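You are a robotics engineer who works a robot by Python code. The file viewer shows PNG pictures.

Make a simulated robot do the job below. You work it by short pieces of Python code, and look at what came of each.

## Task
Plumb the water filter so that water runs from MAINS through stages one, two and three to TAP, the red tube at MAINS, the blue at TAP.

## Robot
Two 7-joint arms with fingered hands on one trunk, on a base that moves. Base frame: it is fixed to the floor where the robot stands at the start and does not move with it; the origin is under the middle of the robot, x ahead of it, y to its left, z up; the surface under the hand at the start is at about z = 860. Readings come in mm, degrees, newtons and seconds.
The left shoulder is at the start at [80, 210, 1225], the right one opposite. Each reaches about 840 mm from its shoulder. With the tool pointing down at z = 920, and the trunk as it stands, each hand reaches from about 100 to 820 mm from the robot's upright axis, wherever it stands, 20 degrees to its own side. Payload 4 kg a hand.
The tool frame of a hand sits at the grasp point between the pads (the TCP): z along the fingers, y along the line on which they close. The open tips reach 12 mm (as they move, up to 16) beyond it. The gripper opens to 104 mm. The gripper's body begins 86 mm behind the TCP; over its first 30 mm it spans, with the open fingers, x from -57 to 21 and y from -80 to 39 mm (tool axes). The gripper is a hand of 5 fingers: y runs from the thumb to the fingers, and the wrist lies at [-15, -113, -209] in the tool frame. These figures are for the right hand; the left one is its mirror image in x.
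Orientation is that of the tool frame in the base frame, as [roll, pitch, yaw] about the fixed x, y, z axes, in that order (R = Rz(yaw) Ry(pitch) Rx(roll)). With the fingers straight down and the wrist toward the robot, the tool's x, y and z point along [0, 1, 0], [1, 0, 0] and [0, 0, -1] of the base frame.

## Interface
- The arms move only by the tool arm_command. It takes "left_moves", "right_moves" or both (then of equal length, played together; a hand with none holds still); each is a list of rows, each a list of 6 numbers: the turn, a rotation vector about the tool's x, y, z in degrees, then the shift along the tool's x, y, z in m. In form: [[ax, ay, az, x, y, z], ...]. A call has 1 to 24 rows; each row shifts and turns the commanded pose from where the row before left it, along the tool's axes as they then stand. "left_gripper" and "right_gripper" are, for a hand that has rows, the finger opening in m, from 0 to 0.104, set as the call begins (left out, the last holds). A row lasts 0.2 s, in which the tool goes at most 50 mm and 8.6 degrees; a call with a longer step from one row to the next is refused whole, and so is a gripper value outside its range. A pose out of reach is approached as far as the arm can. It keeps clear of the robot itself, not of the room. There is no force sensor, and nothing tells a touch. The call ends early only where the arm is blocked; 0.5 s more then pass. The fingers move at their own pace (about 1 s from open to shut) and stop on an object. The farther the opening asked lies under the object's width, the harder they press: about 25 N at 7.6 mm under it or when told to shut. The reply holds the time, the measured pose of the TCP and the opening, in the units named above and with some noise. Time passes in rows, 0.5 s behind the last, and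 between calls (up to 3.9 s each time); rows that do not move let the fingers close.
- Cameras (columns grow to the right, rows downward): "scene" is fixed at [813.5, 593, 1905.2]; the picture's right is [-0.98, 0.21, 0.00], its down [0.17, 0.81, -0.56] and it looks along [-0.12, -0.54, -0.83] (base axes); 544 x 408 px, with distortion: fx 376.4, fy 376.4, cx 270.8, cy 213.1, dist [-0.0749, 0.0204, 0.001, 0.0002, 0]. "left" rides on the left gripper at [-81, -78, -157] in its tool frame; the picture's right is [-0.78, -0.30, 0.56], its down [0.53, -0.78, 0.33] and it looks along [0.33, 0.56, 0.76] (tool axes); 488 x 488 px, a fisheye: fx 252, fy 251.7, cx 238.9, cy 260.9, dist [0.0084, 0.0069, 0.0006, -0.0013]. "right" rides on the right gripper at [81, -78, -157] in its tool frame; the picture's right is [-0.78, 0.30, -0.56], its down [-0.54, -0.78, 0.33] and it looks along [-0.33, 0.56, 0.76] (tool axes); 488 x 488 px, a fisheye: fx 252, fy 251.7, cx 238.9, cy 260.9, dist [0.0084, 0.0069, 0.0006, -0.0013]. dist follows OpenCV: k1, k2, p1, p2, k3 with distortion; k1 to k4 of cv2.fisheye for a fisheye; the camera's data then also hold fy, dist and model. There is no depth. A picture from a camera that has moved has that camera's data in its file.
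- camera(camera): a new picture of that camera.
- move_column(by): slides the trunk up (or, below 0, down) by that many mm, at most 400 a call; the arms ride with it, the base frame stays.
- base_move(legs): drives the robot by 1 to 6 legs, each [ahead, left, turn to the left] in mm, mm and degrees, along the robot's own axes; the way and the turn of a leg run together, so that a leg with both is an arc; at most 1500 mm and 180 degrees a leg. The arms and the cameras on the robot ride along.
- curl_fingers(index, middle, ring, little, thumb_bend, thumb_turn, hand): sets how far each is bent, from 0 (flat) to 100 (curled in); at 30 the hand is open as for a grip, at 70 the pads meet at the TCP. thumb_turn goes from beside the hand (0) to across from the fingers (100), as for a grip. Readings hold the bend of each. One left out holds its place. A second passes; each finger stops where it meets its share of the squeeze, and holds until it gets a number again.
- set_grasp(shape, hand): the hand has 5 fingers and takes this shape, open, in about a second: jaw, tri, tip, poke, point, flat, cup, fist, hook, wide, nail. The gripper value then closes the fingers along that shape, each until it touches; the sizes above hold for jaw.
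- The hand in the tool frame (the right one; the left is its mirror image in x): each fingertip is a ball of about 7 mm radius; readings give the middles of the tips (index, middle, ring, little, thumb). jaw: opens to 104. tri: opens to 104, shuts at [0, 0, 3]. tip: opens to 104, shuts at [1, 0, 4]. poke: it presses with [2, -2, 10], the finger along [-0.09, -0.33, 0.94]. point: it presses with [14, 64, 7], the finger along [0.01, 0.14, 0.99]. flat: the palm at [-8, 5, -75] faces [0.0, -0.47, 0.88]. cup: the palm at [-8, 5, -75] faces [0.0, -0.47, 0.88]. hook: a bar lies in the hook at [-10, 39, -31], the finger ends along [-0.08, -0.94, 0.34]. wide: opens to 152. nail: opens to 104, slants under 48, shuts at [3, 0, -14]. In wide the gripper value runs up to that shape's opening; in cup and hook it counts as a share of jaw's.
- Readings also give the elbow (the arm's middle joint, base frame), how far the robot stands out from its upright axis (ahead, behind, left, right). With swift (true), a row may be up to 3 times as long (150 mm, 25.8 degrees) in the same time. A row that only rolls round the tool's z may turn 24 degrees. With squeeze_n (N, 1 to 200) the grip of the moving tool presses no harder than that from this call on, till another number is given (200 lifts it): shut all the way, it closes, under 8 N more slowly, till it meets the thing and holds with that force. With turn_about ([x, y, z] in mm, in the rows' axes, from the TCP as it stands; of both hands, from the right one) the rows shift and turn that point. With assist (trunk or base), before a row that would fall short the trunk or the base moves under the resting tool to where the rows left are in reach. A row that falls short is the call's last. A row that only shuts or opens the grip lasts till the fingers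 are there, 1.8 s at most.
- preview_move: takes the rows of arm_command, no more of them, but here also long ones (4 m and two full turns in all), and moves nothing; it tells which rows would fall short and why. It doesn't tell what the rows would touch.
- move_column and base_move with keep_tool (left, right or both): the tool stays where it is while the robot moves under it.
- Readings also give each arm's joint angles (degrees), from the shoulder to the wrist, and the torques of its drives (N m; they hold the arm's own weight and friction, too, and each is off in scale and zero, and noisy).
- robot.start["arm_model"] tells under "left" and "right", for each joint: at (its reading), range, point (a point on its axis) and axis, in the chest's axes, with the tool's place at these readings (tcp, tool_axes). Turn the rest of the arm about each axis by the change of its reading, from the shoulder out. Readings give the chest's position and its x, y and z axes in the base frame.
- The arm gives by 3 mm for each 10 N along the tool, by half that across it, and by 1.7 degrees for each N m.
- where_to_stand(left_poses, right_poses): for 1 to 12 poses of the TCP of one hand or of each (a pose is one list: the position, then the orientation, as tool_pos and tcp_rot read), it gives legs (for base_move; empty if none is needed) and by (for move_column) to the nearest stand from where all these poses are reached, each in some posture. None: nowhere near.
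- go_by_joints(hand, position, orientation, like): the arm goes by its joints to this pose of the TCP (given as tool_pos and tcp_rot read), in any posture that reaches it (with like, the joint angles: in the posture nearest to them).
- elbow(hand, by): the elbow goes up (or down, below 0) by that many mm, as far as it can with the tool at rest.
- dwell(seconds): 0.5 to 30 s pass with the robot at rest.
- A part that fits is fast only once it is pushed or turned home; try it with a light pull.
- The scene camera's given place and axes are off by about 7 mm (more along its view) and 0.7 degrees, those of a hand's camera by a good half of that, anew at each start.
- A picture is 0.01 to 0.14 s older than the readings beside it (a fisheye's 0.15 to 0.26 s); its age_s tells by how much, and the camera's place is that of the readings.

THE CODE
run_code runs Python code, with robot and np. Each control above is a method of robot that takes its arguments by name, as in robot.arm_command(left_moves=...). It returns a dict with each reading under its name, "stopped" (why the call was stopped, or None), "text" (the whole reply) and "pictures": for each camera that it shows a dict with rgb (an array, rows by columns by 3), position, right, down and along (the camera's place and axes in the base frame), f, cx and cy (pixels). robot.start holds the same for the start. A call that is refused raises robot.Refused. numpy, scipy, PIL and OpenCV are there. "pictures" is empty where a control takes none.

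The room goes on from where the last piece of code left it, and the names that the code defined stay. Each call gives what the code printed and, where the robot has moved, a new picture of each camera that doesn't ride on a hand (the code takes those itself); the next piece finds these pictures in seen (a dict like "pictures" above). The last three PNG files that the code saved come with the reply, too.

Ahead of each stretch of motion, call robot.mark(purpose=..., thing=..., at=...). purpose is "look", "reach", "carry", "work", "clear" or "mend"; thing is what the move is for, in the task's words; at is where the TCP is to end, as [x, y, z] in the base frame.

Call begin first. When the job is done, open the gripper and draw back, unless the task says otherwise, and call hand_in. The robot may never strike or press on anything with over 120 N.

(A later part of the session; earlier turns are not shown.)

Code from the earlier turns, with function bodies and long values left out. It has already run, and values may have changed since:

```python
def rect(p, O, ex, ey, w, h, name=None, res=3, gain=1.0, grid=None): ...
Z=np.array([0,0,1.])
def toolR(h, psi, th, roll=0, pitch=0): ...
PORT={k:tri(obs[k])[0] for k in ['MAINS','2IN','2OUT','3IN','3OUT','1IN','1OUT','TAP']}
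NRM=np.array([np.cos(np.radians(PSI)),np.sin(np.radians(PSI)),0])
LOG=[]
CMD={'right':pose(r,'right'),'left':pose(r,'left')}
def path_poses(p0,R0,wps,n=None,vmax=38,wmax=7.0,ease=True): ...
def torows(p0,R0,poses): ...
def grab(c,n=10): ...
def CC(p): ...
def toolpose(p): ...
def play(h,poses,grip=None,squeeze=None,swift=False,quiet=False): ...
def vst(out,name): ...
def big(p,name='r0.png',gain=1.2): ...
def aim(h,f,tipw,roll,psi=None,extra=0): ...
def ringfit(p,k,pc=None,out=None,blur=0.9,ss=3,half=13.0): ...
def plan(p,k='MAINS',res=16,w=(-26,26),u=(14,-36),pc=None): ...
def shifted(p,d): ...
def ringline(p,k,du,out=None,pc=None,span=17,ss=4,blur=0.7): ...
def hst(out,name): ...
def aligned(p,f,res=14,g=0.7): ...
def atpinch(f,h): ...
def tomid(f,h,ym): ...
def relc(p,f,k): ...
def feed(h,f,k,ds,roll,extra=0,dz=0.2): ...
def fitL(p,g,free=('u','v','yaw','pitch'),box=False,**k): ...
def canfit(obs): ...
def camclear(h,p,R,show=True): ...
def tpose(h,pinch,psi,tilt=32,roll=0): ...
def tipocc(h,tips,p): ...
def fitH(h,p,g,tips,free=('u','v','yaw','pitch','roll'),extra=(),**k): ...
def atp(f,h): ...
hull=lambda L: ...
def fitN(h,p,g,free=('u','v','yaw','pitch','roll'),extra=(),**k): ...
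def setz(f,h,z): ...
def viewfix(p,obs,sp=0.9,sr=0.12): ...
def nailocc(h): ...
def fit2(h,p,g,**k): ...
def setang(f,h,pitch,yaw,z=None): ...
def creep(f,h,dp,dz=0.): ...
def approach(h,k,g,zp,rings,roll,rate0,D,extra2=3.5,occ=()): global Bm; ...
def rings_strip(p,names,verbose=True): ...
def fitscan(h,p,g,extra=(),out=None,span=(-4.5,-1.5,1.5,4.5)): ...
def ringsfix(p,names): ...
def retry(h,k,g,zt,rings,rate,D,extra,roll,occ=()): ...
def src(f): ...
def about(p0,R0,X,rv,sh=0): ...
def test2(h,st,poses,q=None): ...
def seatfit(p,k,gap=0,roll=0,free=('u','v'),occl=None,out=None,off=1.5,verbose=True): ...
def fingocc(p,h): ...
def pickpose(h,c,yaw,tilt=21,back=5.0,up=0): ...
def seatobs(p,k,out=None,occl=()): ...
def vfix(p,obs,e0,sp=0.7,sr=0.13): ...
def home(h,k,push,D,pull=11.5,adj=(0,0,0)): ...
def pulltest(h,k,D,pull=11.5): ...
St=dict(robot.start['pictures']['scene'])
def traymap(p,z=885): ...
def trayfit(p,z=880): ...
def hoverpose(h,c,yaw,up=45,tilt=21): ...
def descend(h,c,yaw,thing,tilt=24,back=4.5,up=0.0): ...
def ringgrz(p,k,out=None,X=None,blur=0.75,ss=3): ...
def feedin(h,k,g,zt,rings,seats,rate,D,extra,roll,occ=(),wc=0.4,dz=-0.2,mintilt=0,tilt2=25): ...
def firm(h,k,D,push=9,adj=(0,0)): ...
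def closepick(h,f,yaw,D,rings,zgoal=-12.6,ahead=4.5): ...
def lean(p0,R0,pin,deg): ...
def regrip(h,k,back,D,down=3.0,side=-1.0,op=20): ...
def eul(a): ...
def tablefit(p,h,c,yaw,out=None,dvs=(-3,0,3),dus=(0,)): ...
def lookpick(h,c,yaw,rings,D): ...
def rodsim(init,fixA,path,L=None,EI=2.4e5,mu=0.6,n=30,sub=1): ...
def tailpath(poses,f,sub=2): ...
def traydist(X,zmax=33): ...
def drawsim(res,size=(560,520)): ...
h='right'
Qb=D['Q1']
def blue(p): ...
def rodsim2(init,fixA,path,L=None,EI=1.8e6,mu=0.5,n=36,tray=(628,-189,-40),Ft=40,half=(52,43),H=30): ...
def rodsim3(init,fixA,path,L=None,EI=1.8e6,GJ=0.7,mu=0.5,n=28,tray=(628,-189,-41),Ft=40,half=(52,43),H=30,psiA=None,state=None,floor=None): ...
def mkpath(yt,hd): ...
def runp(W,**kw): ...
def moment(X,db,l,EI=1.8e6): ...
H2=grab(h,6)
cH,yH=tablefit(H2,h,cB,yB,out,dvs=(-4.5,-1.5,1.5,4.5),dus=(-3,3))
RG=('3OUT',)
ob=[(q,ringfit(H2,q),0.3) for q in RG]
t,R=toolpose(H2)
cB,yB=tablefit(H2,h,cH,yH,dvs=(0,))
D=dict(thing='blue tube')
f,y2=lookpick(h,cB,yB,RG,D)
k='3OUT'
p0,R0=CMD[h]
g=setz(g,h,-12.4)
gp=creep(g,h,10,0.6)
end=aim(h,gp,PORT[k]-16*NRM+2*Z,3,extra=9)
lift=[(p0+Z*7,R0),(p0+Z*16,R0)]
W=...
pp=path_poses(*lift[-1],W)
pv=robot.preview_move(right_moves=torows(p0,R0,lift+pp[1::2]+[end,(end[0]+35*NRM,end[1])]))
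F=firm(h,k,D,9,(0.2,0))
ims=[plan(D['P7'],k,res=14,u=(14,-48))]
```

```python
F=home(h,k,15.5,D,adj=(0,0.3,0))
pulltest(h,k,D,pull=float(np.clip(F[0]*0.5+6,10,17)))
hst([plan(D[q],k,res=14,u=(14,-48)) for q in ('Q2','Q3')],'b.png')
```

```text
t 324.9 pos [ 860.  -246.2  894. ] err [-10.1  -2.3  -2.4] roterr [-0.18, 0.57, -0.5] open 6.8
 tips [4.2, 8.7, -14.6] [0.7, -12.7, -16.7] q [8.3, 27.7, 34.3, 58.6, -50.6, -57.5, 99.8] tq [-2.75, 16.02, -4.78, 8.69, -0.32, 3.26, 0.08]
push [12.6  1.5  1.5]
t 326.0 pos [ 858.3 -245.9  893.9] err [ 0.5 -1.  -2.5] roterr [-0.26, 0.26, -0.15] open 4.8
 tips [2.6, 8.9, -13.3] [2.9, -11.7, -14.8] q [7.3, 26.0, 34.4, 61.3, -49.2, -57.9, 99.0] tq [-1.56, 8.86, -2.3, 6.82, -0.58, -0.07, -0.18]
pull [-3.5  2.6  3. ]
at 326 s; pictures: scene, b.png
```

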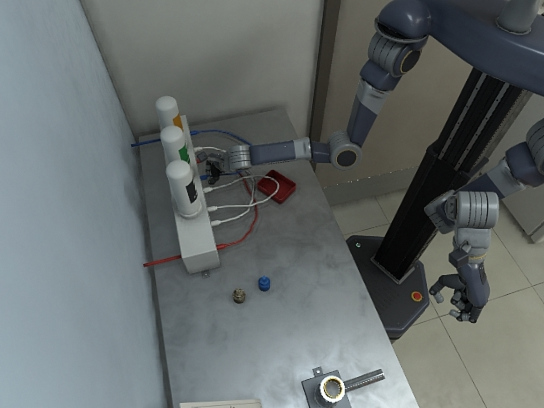

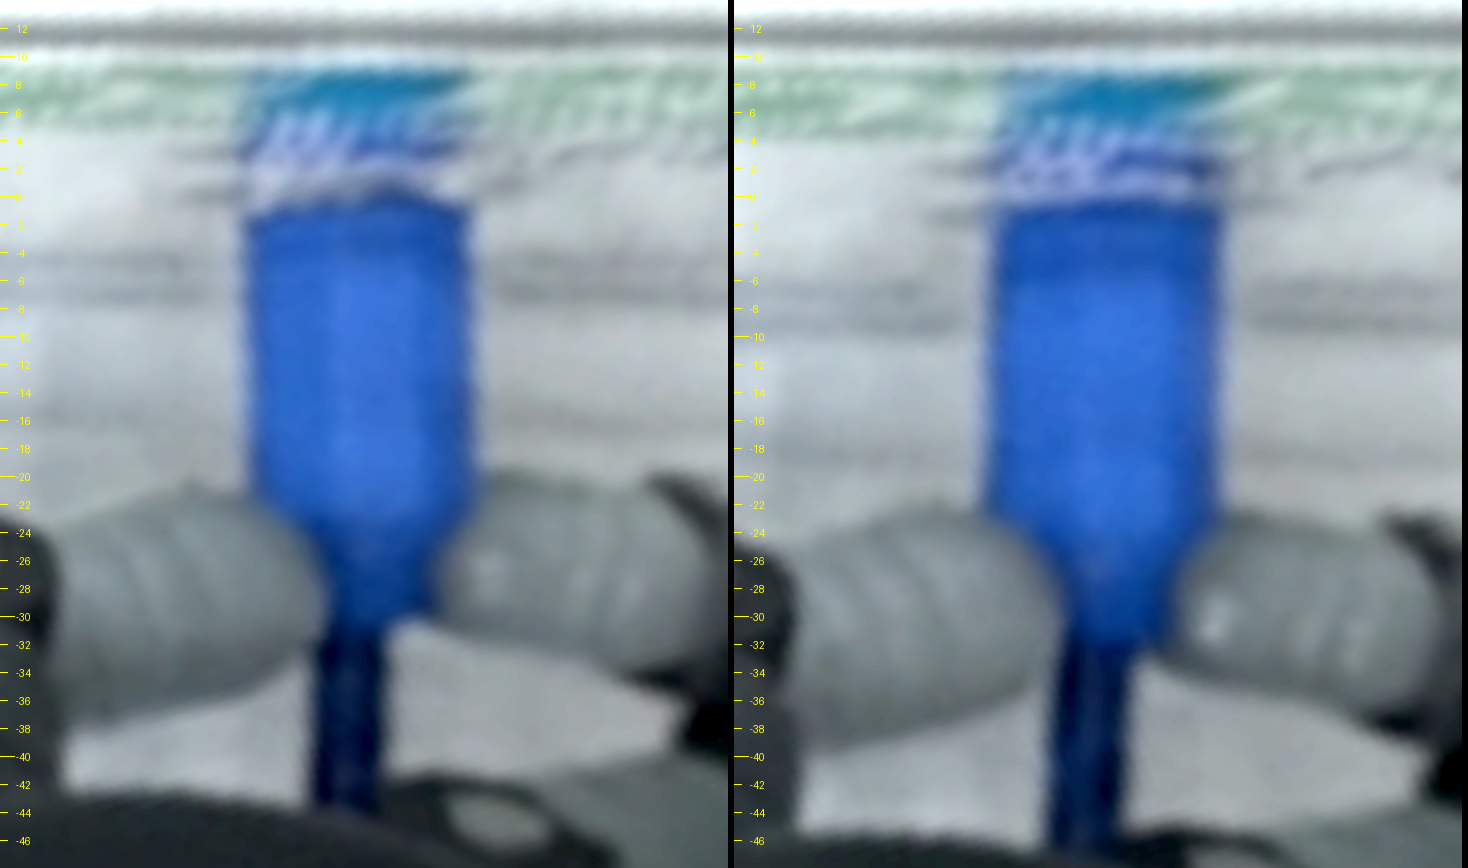

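```python
PF=grab(h,10)
ims=[plan(PF,q,res=7,w=(-22,22),u=(14,-44)) for q in ('2OUT','3IN','3OUT','1IN','1OUT')]
hst(ims,'b.png')
p0,R0=CMD[h]
rel_=[(p0+NRM*2.5,R0),(p0+NRM*2.5,R0),(p0+NRM*1+Z*8,R0)]
up=(p0+np.array([-22,0,52]),R0);rest=(np.array([590,-215,1040.]),toolR(h,45,30))
pp=path_poses(*rel_[-1],[up,rest]);print(len(pp))
pv=robot.preview_move(right_moves=torows(p0,R0,rel_+pp));print(pv['text'][:100])
if 'every row' in pv['text']:
    robot.mark(purpose='clear',thing='blue tube: let go of the seated plug and draw back',at=rest[0].round().tolist())
    r=play(h,rel_+pp+[pp[-1]],grip=24)
    PE=grab(h,8);big(PE,'a.png',gain=1.15)
```

```text
11
every row is in reach
right fingertips at the last pose, as now bent (base frame): [[592.0, -224.0, 
t 330.2 pos [ 589.3 -215.5 1042.4] err [-0.7 -0.5  2.4] roterr [-0.08, 0.2, 0.05] open 23.9
 tips [1.8, 20.2, -13.6] [1.9, -19.7, -14.7] q [5.0, -47.9, 29.1, 135.5, 5.2, -47.6, 66.1] tq [0.02, -3.8, 1.28, 5.84, -0.39, 0.91, -0.07]
at 330 s; pictures: scene, b.png, a.png
```

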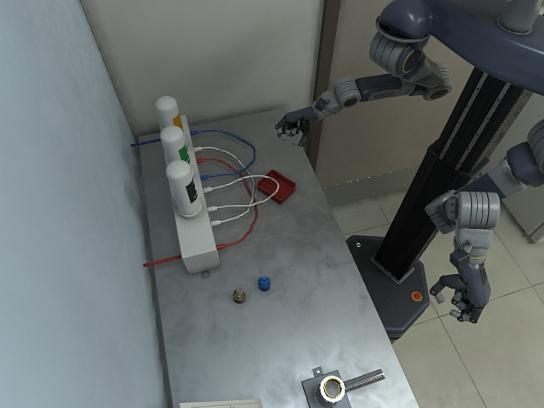

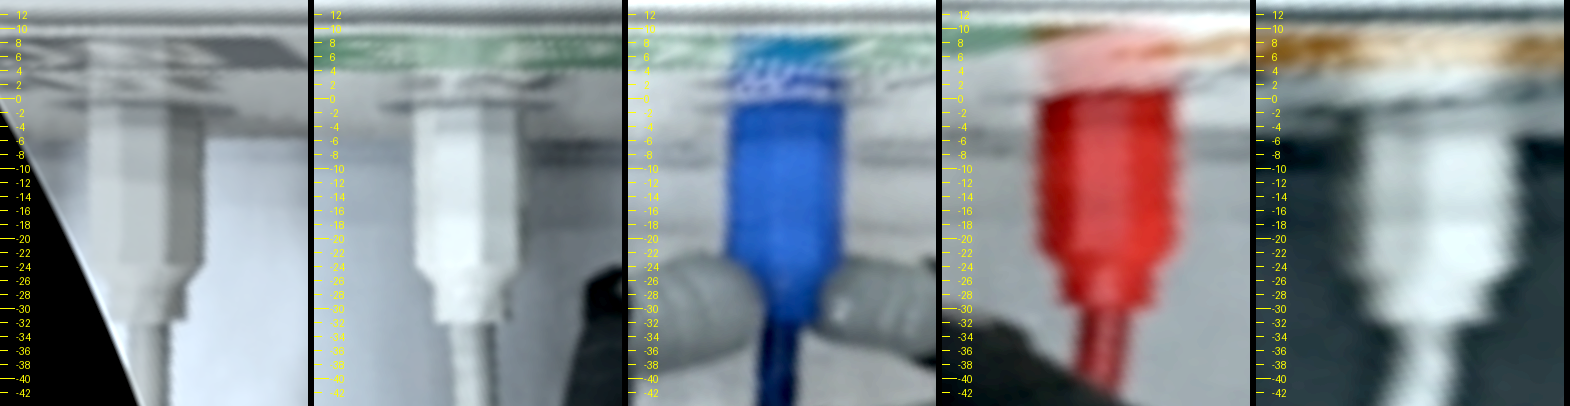

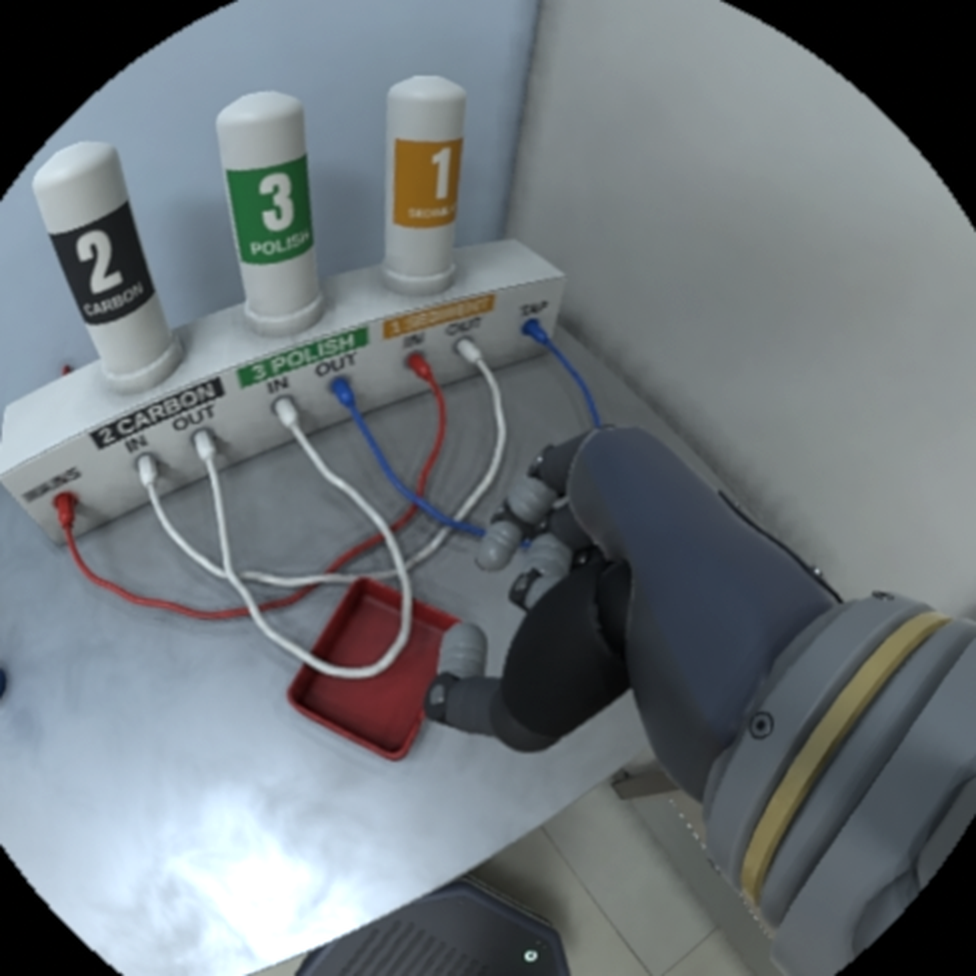

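```python
SF=grab('scene',10)
a,b=trayfit(St),trayfit(SF);print(a,b,'moved %.1f mm, turned %.1f deg'%(np.linalg.norm(a[0]-b[0]),b[3]-a[3]))
T_=lambda p:rect(CC(p),[960,600,866],[0,-1,0],[-1,0,0],1200,520,res=1.1,gain=1.25)
vst([T_(St),T_(SF)],'a.png')
hst([plan(Qb,'MAINS',res=10,w=(-22,22),u=(14,-44)),plan(PF,'TAP',res=10,w=(-26,26),u=(14,-44))],'b.png')
print(LOG[-1]['left_opening'],LOG[-1]['right_opening'],LOG[-1]['left_tool_pos'],LOG[-1]['right_tool_pos'],[ (x['t'],x['stopped']) for x in LOG if x.get('stopped')])
```

```text
(array([ 657.8, -179.9]), 105, 121, 46.3) (array([ 629.2, -181.5]), 104, 121, 50.9) moved 28.7 mm, turned 4.6 deg
23.0 23.9 [396.2, 402.7, 1134.8] [589.3, -215.5, 1042.4] []
at 330 s; pictures: a.png, b.png
```

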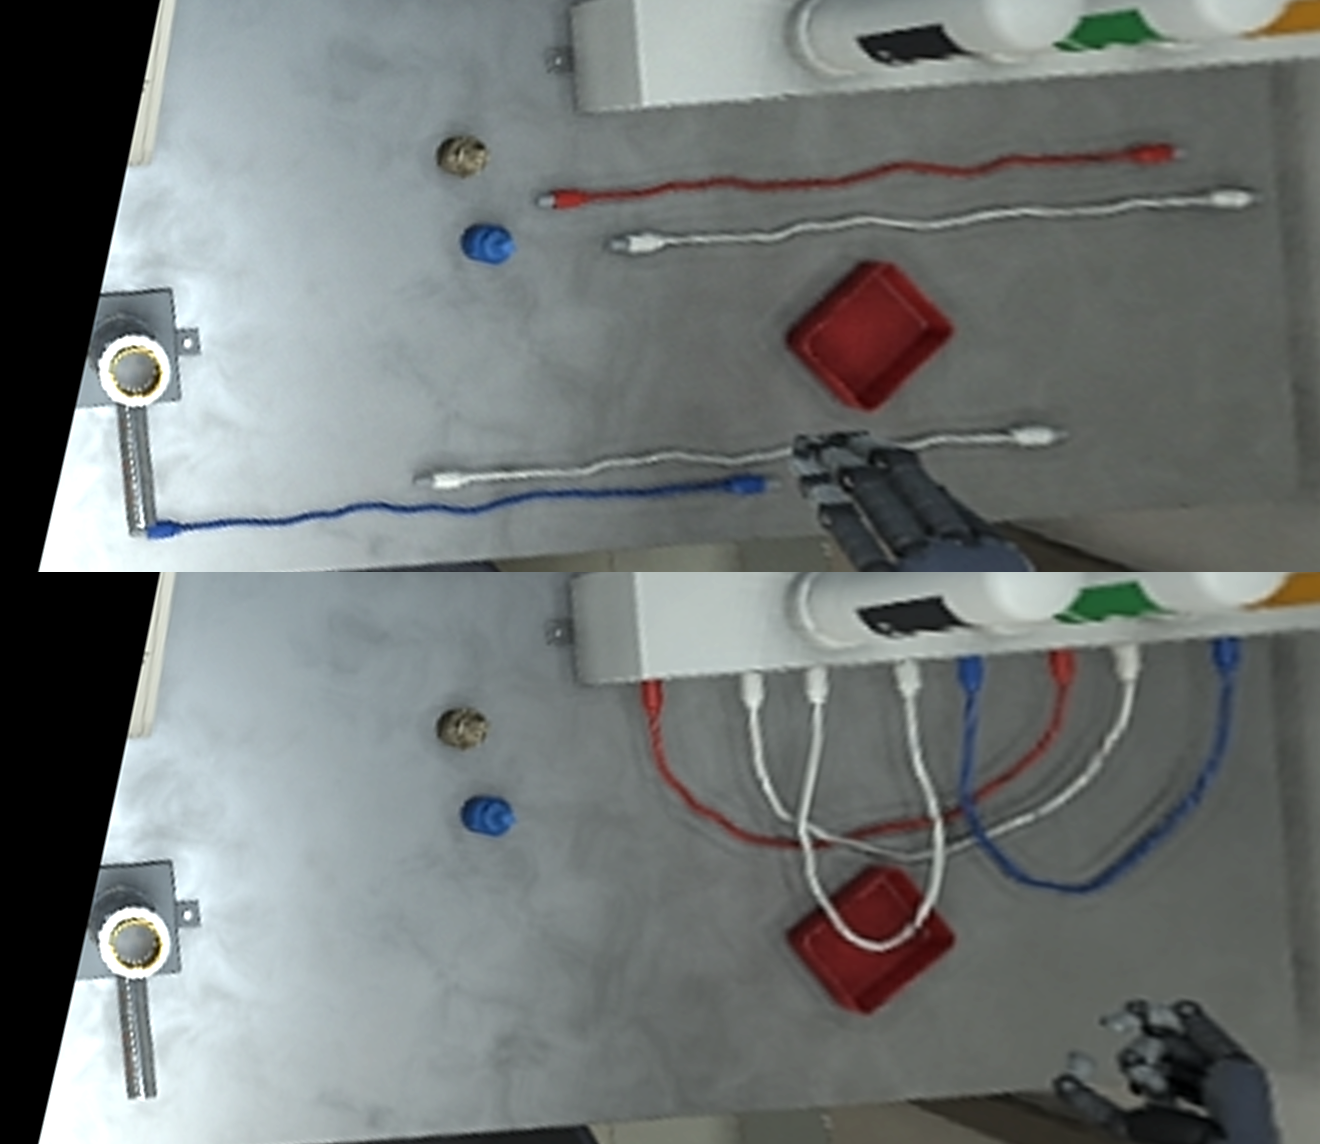

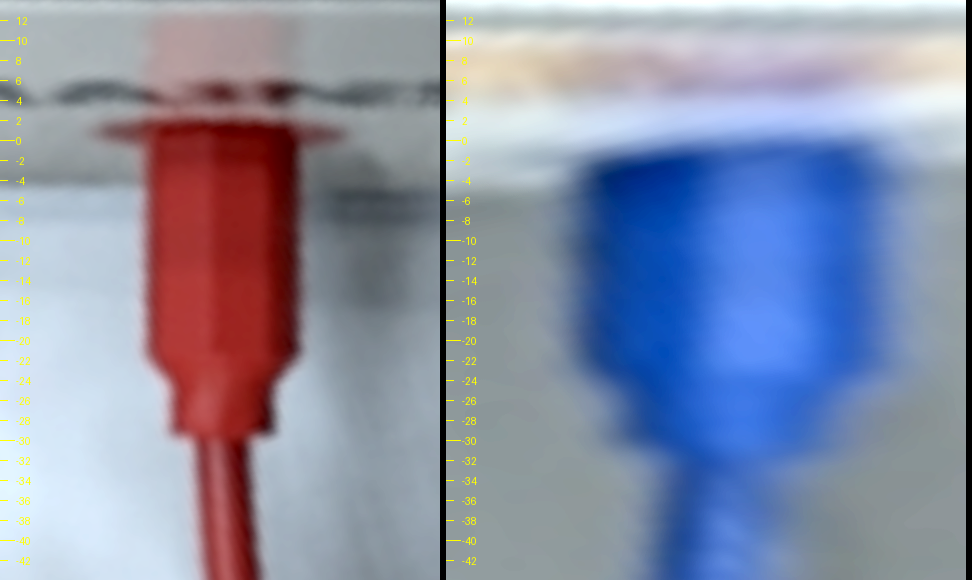

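Request:
hand_in()

```text
Handed in.
```

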